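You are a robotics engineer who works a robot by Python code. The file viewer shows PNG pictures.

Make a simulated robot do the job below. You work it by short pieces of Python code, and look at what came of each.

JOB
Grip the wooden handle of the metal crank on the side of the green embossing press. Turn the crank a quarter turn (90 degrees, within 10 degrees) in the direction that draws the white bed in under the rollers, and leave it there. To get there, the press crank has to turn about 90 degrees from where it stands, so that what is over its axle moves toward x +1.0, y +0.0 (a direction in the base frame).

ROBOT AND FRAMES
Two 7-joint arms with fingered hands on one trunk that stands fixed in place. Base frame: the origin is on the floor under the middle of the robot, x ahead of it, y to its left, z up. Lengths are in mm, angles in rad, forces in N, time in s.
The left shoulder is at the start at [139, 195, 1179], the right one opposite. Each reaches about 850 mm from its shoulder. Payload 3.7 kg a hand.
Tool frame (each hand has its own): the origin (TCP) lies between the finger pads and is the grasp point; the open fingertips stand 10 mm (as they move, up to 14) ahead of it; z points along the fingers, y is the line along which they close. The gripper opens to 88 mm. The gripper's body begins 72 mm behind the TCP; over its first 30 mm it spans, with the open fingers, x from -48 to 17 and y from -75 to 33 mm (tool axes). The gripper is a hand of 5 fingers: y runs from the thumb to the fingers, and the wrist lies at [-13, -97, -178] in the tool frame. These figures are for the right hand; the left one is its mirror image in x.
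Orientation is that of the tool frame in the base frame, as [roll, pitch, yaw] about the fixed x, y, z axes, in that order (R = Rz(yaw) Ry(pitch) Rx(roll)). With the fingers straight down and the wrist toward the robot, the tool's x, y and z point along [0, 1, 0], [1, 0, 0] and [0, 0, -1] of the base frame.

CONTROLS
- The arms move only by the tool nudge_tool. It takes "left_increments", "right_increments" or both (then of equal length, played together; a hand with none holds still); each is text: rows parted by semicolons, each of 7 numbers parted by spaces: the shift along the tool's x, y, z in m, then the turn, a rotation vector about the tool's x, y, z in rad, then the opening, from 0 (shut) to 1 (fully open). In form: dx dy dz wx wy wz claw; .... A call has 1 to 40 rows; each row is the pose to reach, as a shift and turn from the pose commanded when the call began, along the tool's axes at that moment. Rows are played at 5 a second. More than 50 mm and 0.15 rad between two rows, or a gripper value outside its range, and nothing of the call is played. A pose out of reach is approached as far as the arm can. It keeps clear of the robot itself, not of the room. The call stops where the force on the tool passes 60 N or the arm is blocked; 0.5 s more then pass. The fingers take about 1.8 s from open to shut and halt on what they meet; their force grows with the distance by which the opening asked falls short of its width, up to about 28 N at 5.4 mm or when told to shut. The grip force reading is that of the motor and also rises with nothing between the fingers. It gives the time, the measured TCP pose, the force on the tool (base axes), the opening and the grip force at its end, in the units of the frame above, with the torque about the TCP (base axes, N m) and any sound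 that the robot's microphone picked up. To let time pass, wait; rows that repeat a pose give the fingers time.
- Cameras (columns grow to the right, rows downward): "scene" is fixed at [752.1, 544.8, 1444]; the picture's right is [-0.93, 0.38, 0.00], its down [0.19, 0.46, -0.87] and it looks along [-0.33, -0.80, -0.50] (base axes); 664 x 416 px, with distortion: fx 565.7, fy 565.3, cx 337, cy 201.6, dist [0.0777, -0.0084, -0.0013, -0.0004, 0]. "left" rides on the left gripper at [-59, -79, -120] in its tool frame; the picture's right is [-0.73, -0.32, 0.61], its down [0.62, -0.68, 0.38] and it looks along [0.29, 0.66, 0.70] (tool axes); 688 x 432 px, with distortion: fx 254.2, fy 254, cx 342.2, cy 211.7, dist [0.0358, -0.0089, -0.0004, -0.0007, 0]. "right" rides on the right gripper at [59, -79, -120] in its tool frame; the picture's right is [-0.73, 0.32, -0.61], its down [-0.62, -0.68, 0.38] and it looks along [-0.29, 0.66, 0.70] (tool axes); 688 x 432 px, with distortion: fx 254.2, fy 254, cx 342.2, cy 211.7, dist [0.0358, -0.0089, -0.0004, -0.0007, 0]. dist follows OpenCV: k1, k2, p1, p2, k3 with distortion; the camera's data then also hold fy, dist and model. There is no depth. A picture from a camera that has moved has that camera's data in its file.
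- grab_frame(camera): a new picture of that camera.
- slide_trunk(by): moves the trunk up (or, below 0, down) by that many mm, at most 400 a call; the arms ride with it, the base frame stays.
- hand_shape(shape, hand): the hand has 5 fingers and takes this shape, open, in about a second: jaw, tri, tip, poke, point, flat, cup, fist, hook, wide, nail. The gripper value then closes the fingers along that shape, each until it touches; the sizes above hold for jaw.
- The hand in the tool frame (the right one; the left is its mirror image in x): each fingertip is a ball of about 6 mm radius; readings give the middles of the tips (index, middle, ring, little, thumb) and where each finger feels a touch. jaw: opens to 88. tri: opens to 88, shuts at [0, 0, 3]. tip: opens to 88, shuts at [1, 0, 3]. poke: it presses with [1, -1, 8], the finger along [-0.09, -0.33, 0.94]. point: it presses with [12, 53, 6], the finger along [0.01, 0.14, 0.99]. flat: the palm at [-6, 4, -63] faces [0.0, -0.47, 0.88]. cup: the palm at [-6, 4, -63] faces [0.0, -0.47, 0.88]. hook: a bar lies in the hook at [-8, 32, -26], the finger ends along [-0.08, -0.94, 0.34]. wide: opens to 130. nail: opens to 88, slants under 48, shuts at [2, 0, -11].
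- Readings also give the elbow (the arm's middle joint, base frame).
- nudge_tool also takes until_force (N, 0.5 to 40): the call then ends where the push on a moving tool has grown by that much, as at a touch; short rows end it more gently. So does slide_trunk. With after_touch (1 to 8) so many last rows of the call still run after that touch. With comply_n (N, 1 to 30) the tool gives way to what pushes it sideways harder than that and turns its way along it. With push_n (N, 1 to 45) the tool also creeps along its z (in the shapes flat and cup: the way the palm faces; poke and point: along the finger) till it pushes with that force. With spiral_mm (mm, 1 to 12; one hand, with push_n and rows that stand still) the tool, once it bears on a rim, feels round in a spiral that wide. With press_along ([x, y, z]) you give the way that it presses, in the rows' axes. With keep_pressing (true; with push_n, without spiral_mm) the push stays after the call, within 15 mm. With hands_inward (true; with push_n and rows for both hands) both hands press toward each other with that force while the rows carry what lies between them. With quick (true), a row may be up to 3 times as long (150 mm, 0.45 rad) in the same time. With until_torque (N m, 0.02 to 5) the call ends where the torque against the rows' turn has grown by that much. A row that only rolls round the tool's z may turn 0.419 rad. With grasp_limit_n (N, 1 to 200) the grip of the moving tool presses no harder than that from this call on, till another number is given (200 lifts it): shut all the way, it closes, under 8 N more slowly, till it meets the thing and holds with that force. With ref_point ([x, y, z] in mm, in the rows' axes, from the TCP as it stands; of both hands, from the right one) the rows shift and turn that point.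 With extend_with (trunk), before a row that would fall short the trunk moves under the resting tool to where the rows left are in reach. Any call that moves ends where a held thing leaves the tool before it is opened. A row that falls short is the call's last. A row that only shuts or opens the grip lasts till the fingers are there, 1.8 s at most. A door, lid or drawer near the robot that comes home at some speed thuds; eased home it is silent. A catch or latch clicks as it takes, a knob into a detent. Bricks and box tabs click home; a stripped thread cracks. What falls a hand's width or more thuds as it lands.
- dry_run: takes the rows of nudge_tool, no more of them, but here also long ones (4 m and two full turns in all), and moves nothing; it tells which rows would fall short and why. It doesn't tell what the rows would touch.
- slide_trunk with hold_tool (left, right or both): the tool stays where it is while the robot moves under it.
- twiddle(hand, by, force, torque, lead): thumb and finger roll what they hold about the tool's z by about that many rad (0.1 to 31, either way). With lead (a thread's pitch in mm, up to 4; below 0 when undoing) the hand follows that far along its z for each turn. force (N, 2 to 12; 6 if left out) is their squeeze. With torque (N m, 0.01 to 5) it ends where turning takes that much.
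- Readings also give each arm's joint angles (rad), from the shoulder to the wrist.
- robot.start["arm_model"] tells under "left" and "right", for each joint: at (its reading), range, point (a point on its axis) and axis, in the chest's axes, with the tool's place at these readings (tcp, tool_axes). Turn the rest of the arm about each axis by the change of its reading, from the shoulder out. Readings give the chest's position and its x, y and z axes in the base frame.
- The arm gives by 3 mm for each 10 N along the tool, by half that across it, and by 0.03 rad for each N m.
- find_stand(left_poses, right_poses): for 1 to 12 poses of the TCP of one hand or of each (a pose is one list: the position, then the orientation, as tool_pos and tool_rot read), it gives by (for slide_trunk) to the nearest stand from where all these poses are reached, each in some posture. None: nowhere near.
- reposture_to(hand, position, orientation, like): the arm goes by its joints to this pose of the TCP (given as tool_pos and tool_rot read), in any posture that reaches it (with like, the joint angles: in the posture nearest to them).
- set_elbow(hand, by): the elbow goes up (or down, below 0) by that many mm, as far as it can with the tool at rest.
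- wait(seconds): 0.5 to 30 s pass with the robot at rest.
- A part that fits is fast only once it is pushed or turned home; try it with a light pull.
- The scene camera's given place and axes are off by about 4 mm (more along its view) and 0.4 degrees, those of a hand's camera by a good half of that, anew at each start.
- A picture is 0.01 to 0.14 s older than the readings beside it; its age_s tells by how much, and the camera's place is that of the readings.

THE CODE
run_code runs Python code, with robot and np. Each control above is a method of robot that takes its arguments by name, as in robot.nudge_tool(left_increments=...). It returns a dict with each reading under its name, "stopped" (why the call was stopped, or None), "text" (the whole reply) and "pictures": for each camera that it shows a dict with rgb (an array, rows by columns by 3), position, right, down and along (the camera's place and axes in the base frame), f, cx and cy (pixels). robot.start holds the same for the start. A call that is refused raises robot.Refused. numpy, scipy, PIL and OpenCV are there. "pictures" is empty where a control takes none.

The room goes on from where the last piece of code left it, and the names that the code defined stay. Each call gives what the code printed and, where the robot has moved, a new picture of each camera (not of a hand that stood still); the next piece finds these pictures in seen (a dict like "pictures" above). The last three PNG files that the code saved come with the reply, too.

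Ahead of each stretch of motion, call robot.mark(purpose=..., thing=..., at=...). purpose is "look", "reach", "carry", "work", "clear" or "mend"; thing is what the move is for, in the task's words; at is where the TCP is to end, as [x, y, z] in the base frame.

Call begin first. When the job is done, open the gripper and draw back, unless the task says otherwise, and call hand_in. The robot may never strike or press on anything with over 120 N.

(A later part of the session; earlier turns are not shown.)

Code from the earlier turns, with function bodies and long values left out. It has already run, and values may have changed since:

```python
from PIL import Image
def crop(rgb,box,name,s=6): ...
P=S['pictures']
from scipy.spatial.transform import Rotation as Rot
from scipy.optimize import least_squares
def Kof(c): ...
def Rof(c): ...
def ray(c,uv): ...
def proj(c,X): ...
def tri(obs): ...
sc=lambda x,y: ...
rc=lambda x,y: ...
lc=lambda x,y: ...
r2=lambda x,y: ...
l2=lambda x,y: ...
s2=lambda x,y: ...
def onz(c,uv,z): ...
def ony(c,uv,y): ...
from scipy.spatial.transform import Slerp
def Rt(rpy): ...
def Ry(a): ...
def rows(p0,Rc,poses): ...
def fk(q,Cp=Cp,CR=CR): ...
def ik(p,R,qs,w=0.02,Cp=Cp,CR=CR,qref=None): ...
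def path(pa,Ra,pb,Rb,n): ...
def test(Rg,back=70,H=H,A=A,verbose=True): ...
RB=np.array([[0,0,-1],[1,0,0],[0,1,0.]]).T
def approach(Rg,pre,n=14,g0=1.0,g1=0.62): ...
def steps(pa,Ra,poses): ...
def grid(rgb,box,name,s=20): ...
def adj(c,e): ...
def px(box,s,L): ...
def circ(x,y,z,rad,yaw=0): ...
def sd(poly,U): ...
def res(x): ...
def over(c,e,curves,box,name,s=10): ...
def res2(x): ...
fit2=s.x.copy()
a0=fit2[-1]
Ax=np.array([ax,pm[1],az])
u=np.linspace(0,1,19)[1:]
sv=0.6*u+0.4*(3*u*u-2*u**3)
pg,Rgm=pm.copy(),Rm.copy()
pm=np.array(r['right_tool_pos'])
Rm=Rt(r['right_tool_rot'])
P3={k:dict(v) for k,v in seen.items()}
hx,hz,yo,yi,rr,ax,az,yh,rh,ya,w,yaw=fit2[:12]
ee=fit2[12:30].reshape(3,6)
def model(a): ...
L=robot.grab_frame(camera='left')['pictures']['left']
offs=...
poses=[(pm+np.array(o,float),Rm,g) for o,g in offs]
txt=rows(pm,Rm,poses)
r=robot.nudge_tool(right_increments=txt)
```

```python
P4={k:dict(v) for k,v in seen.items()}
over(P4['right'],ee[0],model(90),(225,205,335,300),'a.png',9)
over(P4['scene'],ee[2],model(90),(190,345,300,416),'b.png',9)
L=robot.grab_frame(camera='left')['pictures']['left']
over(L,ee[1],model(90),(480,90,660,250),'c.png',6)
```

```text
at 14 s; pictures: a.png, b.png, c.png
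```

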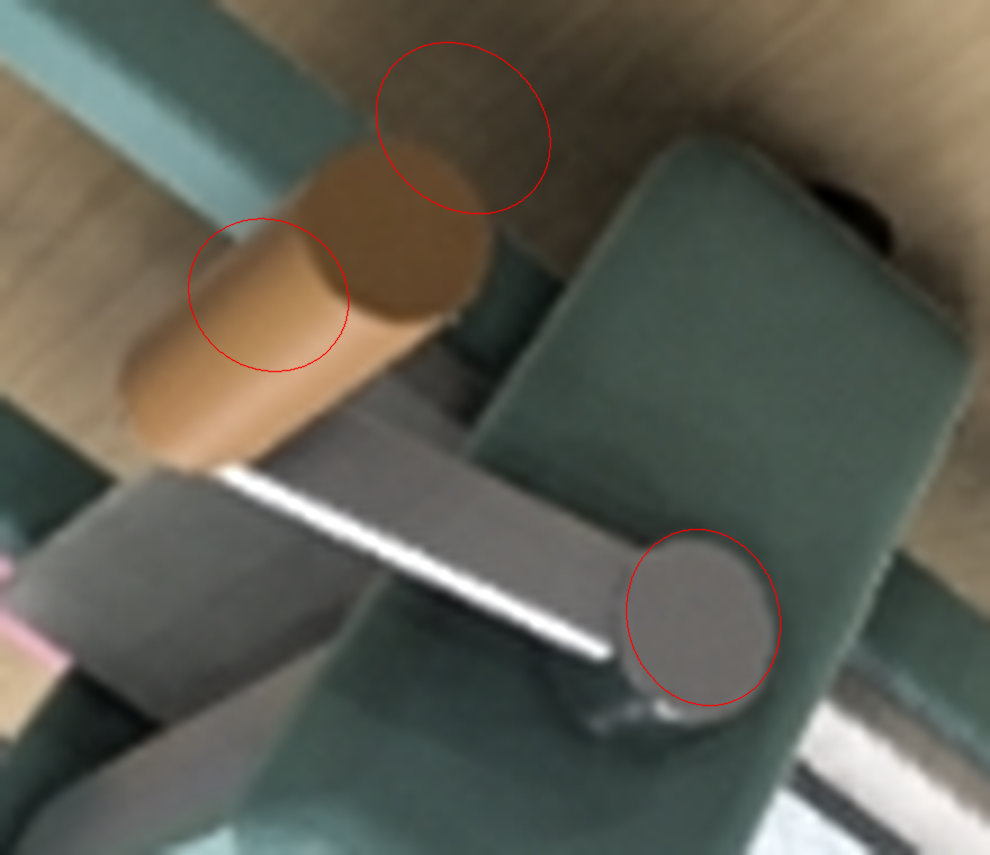

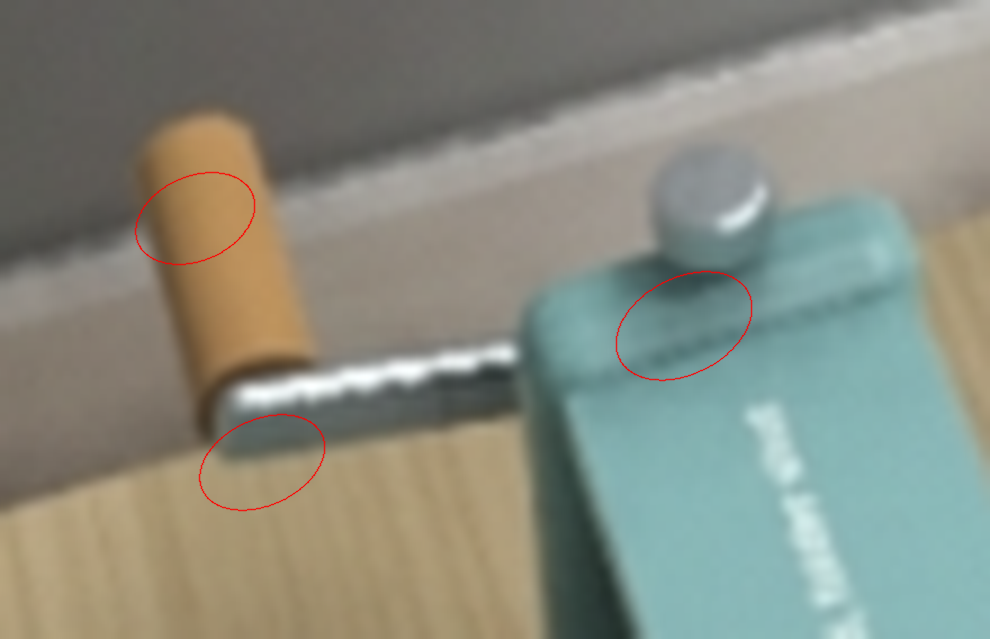

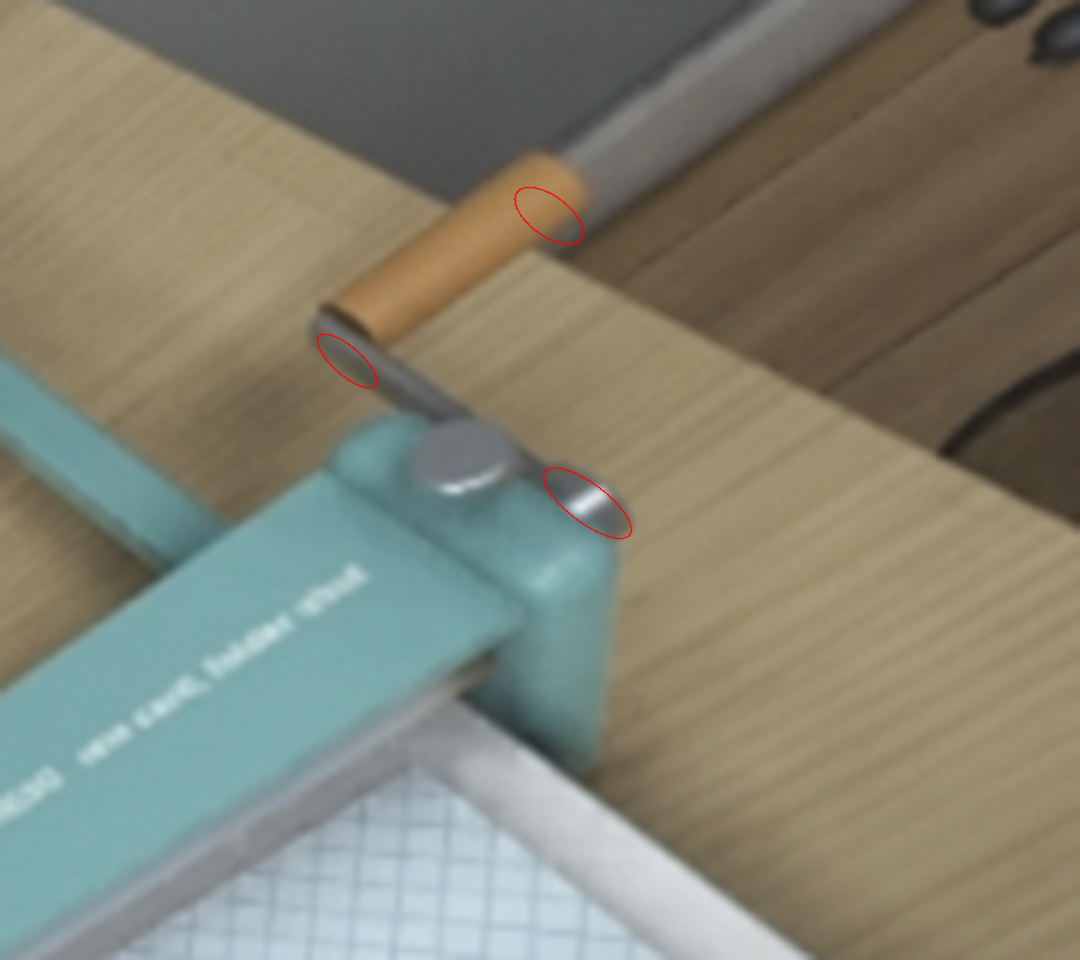

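```python
Eo=px((225,205),9,[(395,137),(460,170),(492,240),(465,305),(405,322),(335,285),(298,210),(330,155)])
Ei=px((225,205),9,[(118,390),(140,445),(195,474)])
Eh=px((225,205),9,[(690,538),(755,570),(776,635),(750,700),(700,718),(640,690),(617,620),(640,555)])
c4=adj(P4['right'],ee[0])
def f(x):
    a,dx,dz=x;d=np.array([dx,0,dz]);m=model(a)
    return np.r_[sd(proj(c4,m[0]+d),Eo),sd(proj(c4,m[1]+d),Ei),sd(proj(c4,m[2]+d),Eh)]
s=least_squares(f,[77,0,0]);print(s.x,np.std(s.fun))
a1=s.x[0];Ax2=np.array([ax+s.x[1],-35,az+s.x[2]])
H1=Ax2+Ry(a1)@np.array([hx-ax,0,hz-az]);print(Ax2,H1)
over(P4['scene'],ee[2],model(a1),(190,345,300,416),'b.png',9)
pm=np.array(r['right_tool_pos']);Rm=Rt(r['right_tool_rot'])
R1=Ry(a1)@RB
G1=H1-R1@np.array([-1.5,1,0])
c1=np.array([G1[0]-4,-125,G1[2]+5]);c2=np.array([G1[0],-125,G1[2]])
sl=Slerp([0,1],Rot.from_matrix([Rm,R1]));poses=[]
for s_ in (.12,.32,.55,.72,.85,.95,1):
    p=(1-s_)**3*pm+3*(1-s_)**2*s_*c1+3*(1-s_)*s_*s_*c2+s_**3*G1
    poses.append((p,sl(min(1,s_/.7)).as_matrix(),1-.6*s_));print(p,poses[-1][2])
poses.append((G1,R1,0))
txt=rows(pm,Rm,poses);print(steps(pm,Rm,poses).max(0))
print(robot.dry_run(right_increments=txt)['text'])
```

```text
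[79.33  0.25  1.75] 0.23159629844259425
[629.3  -35.   834.74] [693.16 -35.   846.8 ]
[ 671.15 -140.31  873.2 ] 0.928
[ 682.44 -129.19  861.23] 0.808
[ 690.15 -112.09  852.9 ] 0.6699999999999999
[693.06 -91.91 849.67] 0.5680000000000001
[694.11 -69.81 848.46] 0.49
[694.42 -47.84 848.1 ] 0.43000000000000005
[694.45 -35.   848.06] 0.4
[22.16  0.05]
every row is in reach
right fingertips at the last pose, as now bent (base frame): [[711.0, -33.0, 804.0], [697.0, -32.0, 798.0], [684.0, -36.0, 795.0], [671.0, -52.0, 795.0], [687.0, -35.0, 898.0]]
at 14 s; pictures: scene, b.png
```

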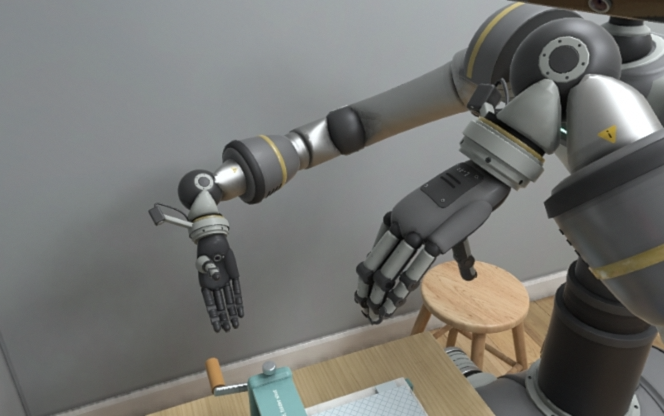

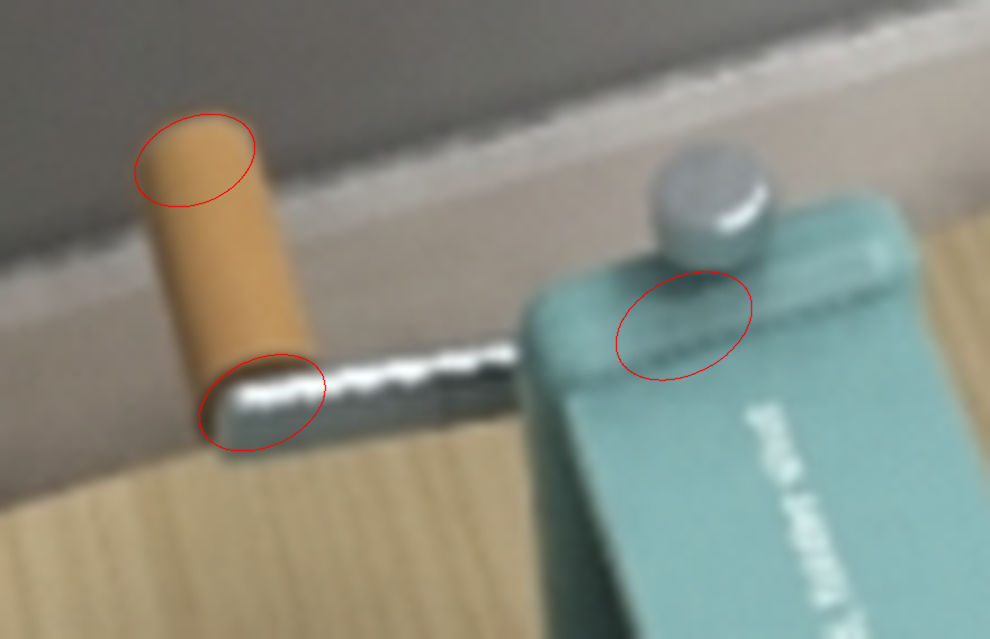

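```python
robot.mark(purpose="mend",thing="wooden handle of the crank",at=G1.round(1).tolist())
r=robot.nudge_tool(right_increments=txt,grasp_limit_n=5)
print('\n'.join(l for l in r['text'].split('\n') if not l.startswith('left')))
pm=np.array(r['right_tool_pos']);Rm=Rt(r['right_tool_rot'])
```

```text
clock: 17.6
right_tool_pos: [696.2, -35.8, 848.1]
right_tool_rot: [-1.568, -0.184, 0.003]
right_force: [1.7, 0.4, -0.2]
right_wrist_torque: [-0.02, -0.01, -0.01]
right_grip_width: 14.6
right_gripper_force: 3.6
right_shape: jaw
right_fingertips: [[5.8, 12.1, 3.7], [-8.5, 13.4, 3.4], [-23.0, 6.0, 0.2], [-35.8, 8.3, -9.8], [-0.3, -12.2, 1.7]]
right_touch: [[3.8, 9.3, 3.3], [-6.9, 8.8, 3.0], -, -, [-0.6, -8.2, 1.8]]
right_joint angles: [1.162, 0.476, -0.963, 1.089, -1.325, 1.04, -1.52]
right_elbow: [383.3, -325.7, 990.2]
right joints allow a turn about the tool's z of: [0.698, -1.222]
trunk travel left (down, up): [-200.0, 216.0]
chest position: [120.0, -0.3, 1185.7]
chest axes: [[0.9538, 0.0, -0.3005], [0.0, 1.0, -0.0001], [0.3005, 0.0001, 0.9538]]
at 18 s; pictures: scene, right
```

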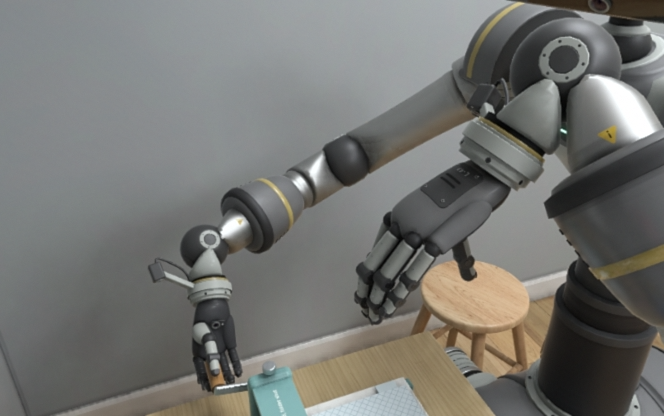

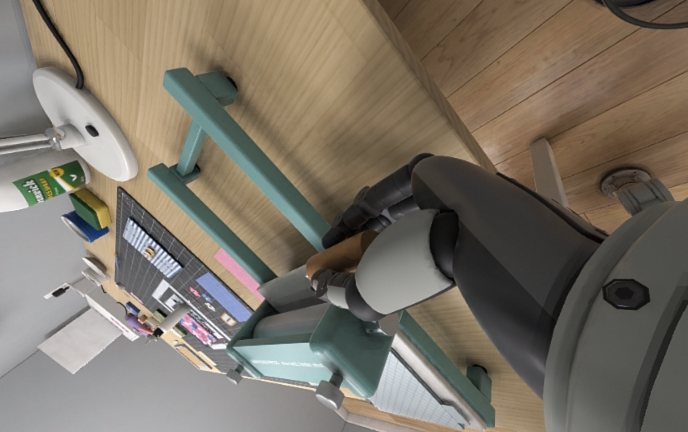

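```python
Ax=np.array([Ax2[0],pm[1],Ax2[2]-.7])
poses=[(Ax+Ry(a)@(pm-Ax),Ry(a)@Rm,0) for a in (2,5,8,10.8,12)]
robot.mark(purpose="work",thing="press crank",at=poses[-1][0].round(1).tolist())
r=robot.nudge_tool(right_increments=rows(pm,Rm,poses),until_force=20)
print('\n'.join(l for l in r['text'].split('\n') if not l.startswith('left')))
pm=np.array(r['right_tool_pos']);Rm=Rt(r['right_tool_rot'])
cs=robot.grab_frame(camera='scene')['pictures']['scene']
over(cs,ee[2],model(90),(190,345,300,416),'b.png',9)
```

```text
clock: 19.0
right_tool_pos: [696.8, -37.1, 833.7]
right_tool_rot: [-1.573, 0.018, 0.001]
right_force: [-0.2, -1.1, -0.1]
right_wrist_torque: [-0.03, 0.0, -0.02]
right_grip_width: 13.9
right_gripper_force: 3.6
right_shape: jaw
right_fingertips: [[4.2, 11.1, 3.4], [-10.0, 12.2, 3.4], [-23.0, 6.0, 0.2], [-35.8, 8.3, -9.8], [0.0, -14.6, 2.3]]
right_touch: [[2.3, 8.1, 3.2], [-6.9, 7.9, 3.4], -, -, [-0.8, -9.6, 2.1]]
right_joint angles: [1.216, 0.405, -0.99, 0.915, -1.274, 1.182, -1.452]
right_elbow: [397.4, -303.3, 1000.3]
right joints allow a turn about the tool's z of: [0.349, -1.396]
trunk travel left (down, up): [-200.0, 216.0]
chest position: [119.8, -0.5, 1185.7]
chest axes: [[0.9538, 0.0, -0.3003], [0.0, 1.0, 0.0001], [0.3003, -0.0001, 0.9538]]
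at 19 s; pictures: scene, right, b.png
```

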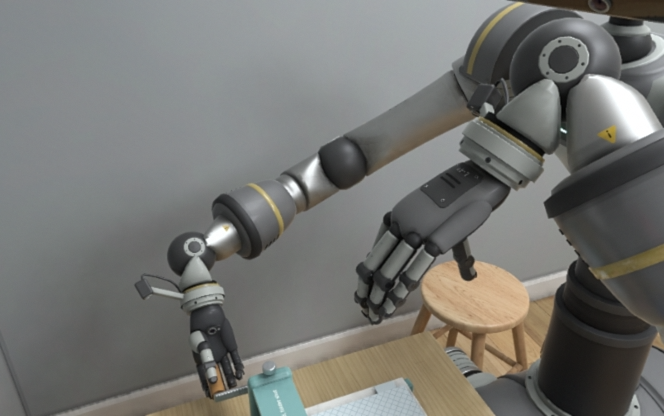

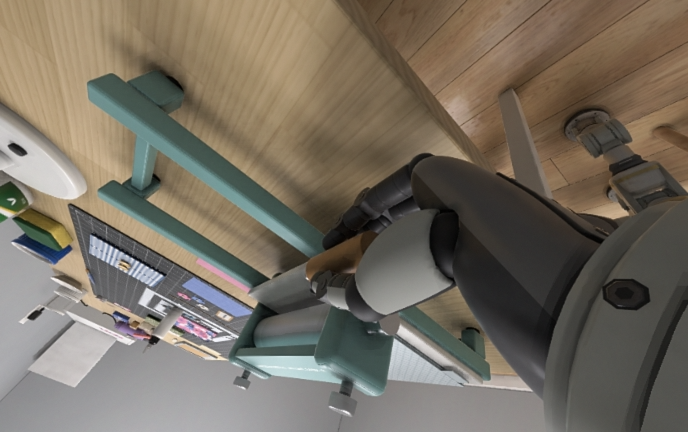

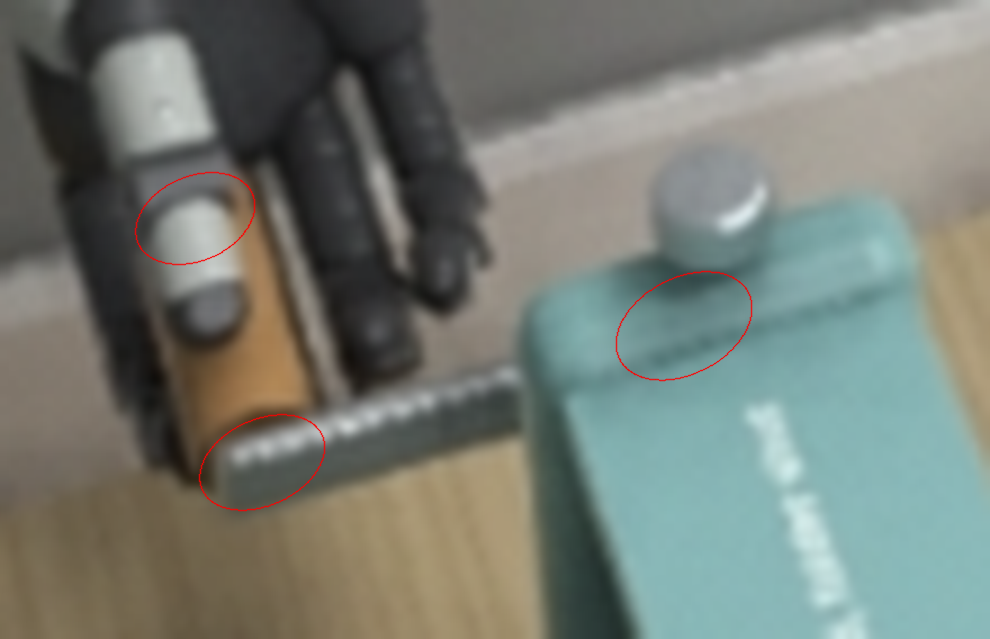

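```python
poses=[(pm,Rm,g) for g in (.22,.28,.38,.52)]
robot.mark(purpose="clear",thing="wooden handle of the crank",at=(pm+[-25,-110,40]).round(1).tolist())
r=robot.nudge_tool(right_increments=rows(pm,Rm,poses))
print('\n'.join(l for l in r['text'].split('\n') if not l.startswith('left')))
pm=np.array(r['right_tool_pos']);Rm=Rt(r['right_tool_rot'])
cs=robot.grab_frame(camera='scene')['pictures']['scene']
over(cs,ee[2],model(90),(190,345,300,416),'b.png',9)
```

```text
clock: 21.6
right_tool_pos: [696.8, -37.0, 833.8]
right_tool_rot: [-1.573, 0.017, 0.0]
right_force: [0.2, 0.4, -0.4]
right_mean force: [0.31, 0.06, 0.09]
right_wrist_torque: [-0.02, -0.02, 0.02]
right_grip_width: 44.1
right_gripper_force: 0.0
right_shape: jaw
right_fingertips: [[4.7, 28.5, 3.0], [-10.1, 28.8, 2.5], [-22.9, 29.0, 0.9], [-35.8, 32.0, -10.1], [-0.1, -29.1, 2.9]]
right_joint angles: [1.216, 0.407, -0.99, 0.916, -1.276, 1.182, -1.452]
right_elbow: [397.4, -303.3, 1000.3]
right joints allow a turn about the tool's z of: [0.349, -1.396]
trunk travel left (down, up): [-200.0, 216.0]
chest position: [119.8, -0.4, 1185.7]
chest axes: [[0.9538, 0.0, -0.3003], [0.0, 1.0, 0.0], [0.3003, 0.0, 0.9538]]
at 22 s; pictures: scene, right, b.png
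```

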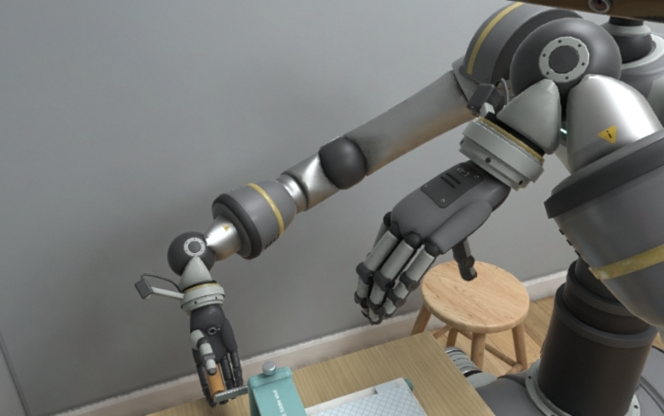

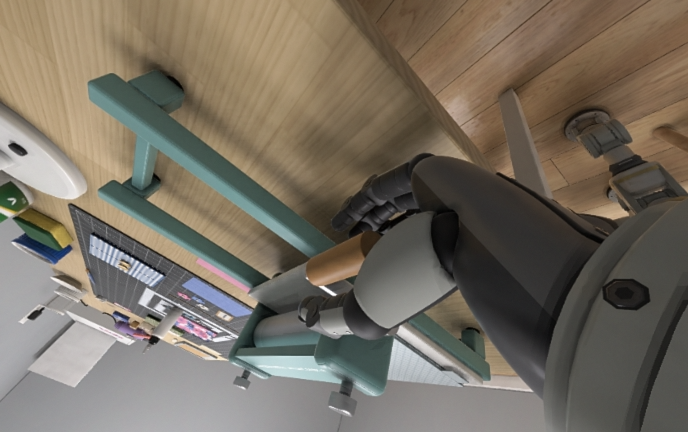

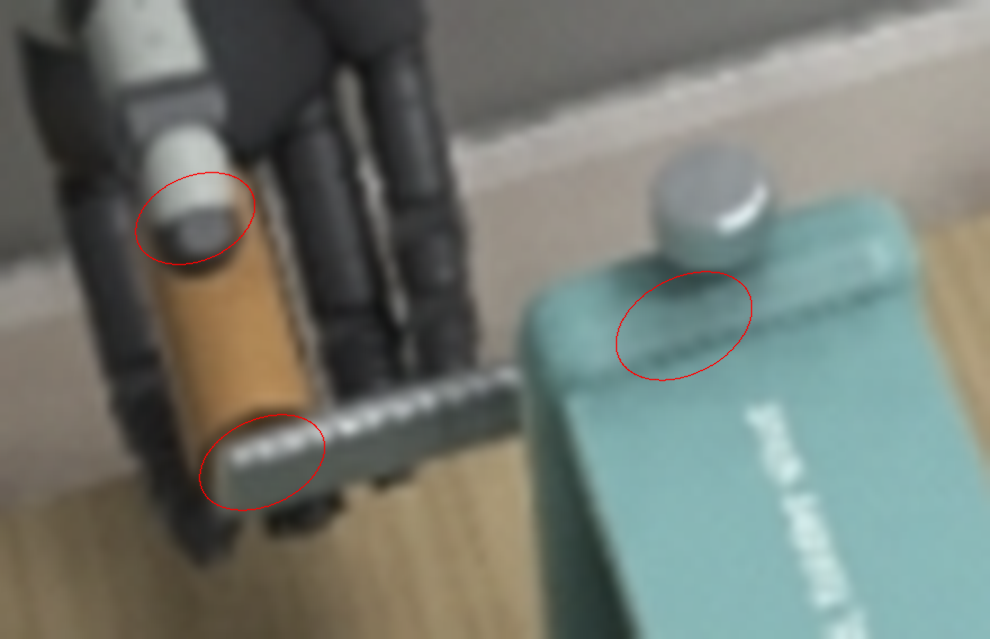

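```python
offs=[((0,-10,0),.56),((0,-30,0),.62),((0,-54,0),.68),((-2,-78,1),.76),((-9,-98,12),.86),((-19,-110,29),.95),((-25,-114,40),1.)]
poses=[(pm+np.array(o,float),Rm,g) for o,g in offs]
robot.mark(purpose="clear",thing="wooden handle of the crank",at=poses[-1][0].round(1).tolist())
r=robot.nudge_tool(right_increments=rows(pm,Rm,poses))
print('\n'.join(l for l in r['text'].split('\n') if not l.startswith('left')))
cs=robot.grab_frame(camera='scene')['pictures']['scene']
cr=robot.grab_frame(camera='right')['pictures']['right']
cl=robot.grab_frame(camera='left')['pictures']['left']
over(cs,ee[2],model(90),(190,345,300,416),'b.png',9)
over(cr,ee[0],model(90),(225,205,335,310),'a.png',9)
Image.fromarray(np.vstack([P['left']['rgb'],cl['rgb']])).save('c.png')
```

```text
clock: 23.5
right_tool_pos: [673.1, -149.8, 873.1]
right_tool_rot: [-1.574, 0.017, 0.0]
right_force: [0.2, -0.1, 0.2]
right_wrist_torque: [-0.02, -0.02, -0.01]
right_grip_width: 80.9
right_gripper_force: 0.0
right_shape: jaw
right_fingertips: [[5.9, 48.8, 3.1], [-8.9, 48.0, 3.1], [-22.9, 48.4, 0.2], [-34.9, 41.9, -13.0], [0.1, -48.5, 1.4]]
right_joint angles: [1.178, 0.674, -0.916, 1.094, -1.19, 1.307, -1.47]
right_elbow: [362.1, -383.0, 1014.2]
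right joints allow a turn about the tool's z of: [0.698, -1.396]
trunk travel left (down, up): [-200.0, 216.0]
chest position: [119.8, -0.4, 1185.7]
chest axes: [[0.9538, 0.0, -0.3003], [0.0, 1.0, 0.0], [0.3003, 0.0, 0.9538]]
at 24 s; pictures: scene, right, b.png, a.png, c.png
```

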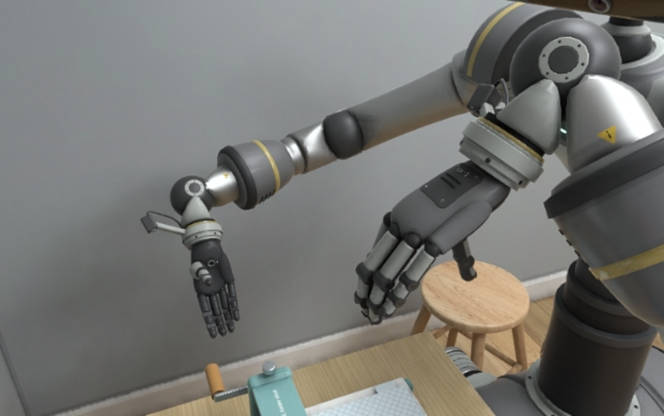

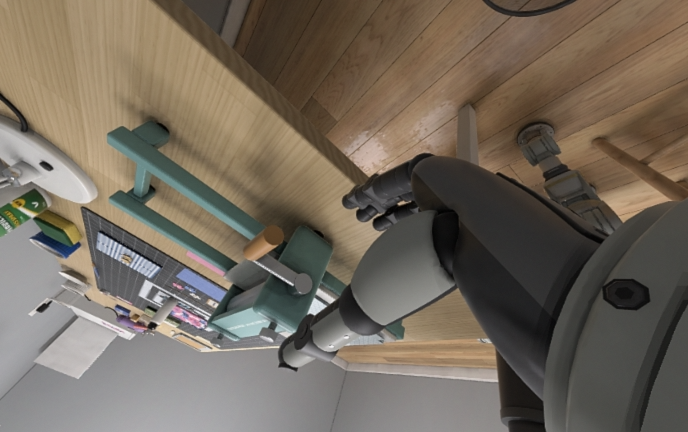

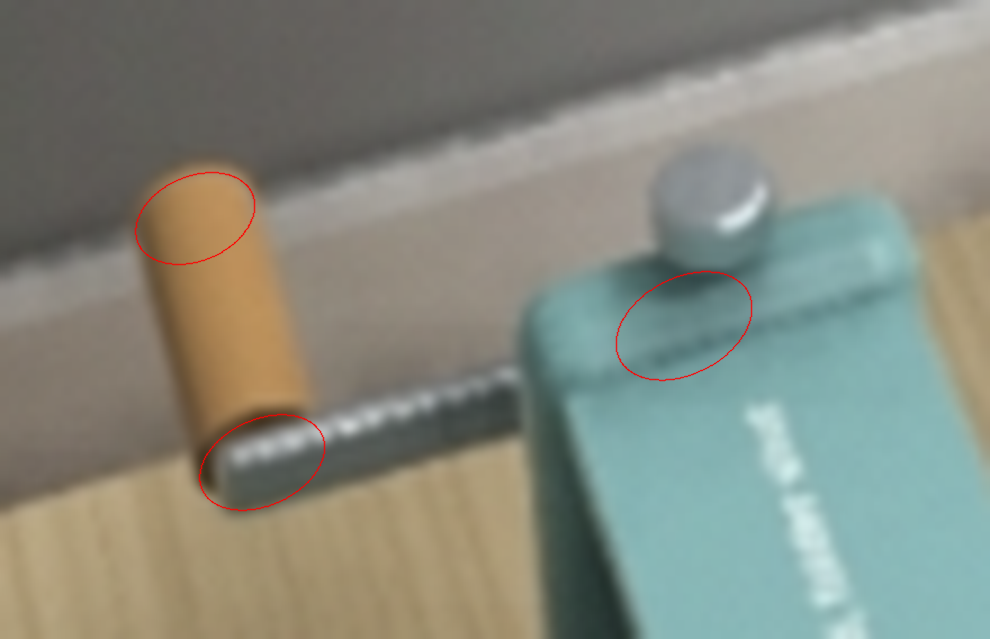

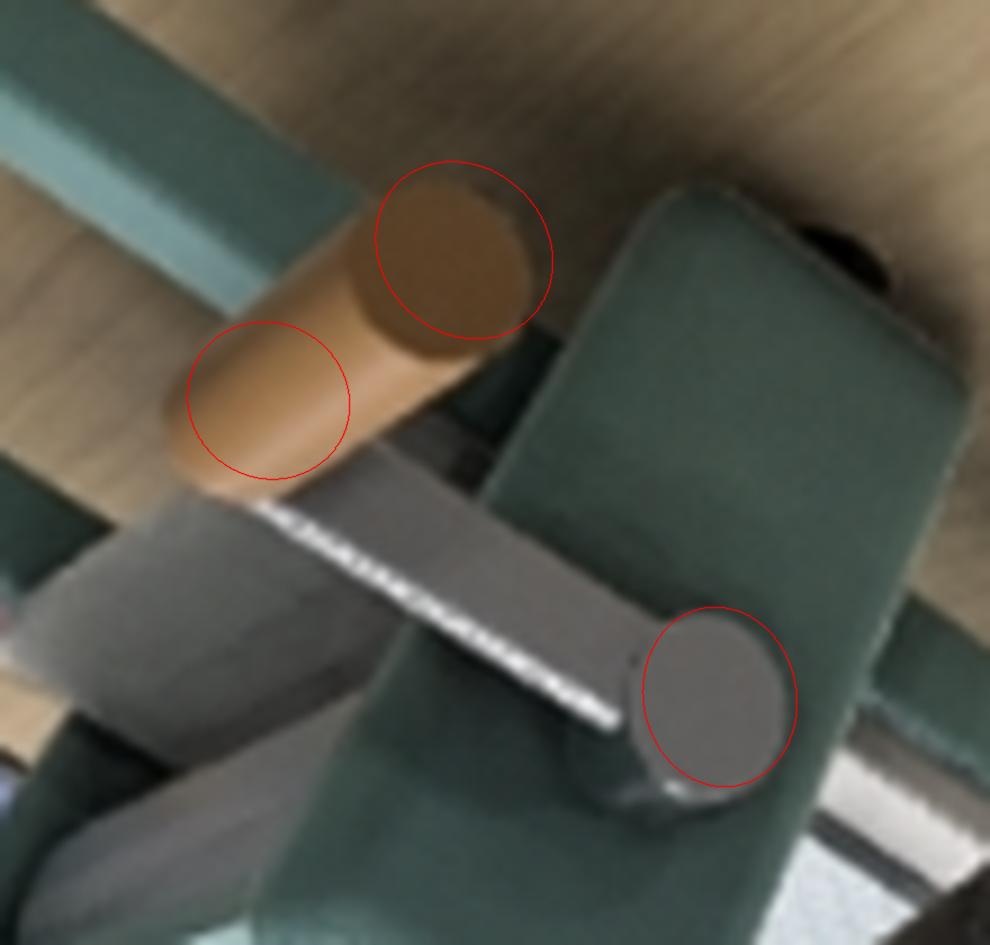

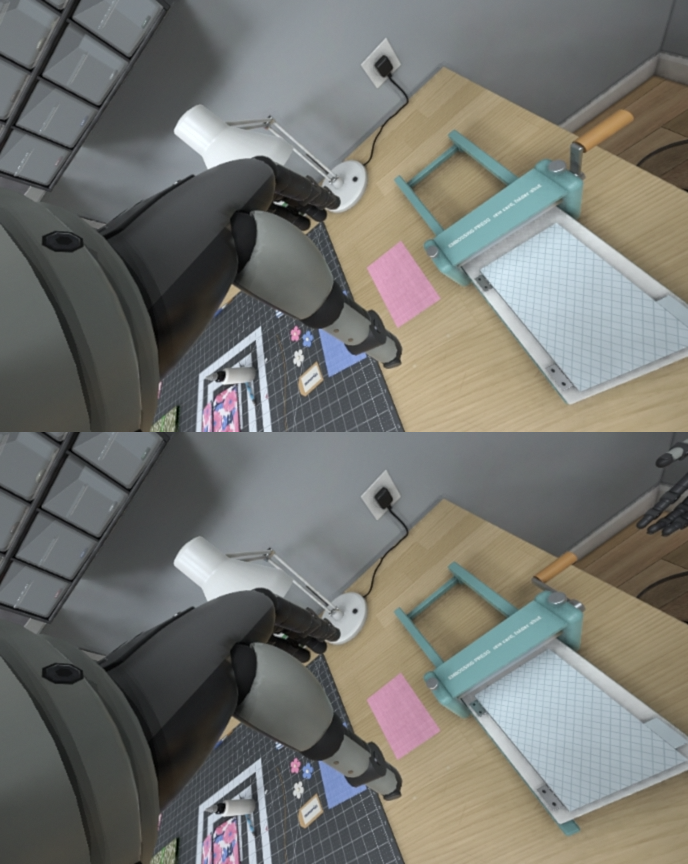

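Request:
hand_in()

```text
Handed in.
```

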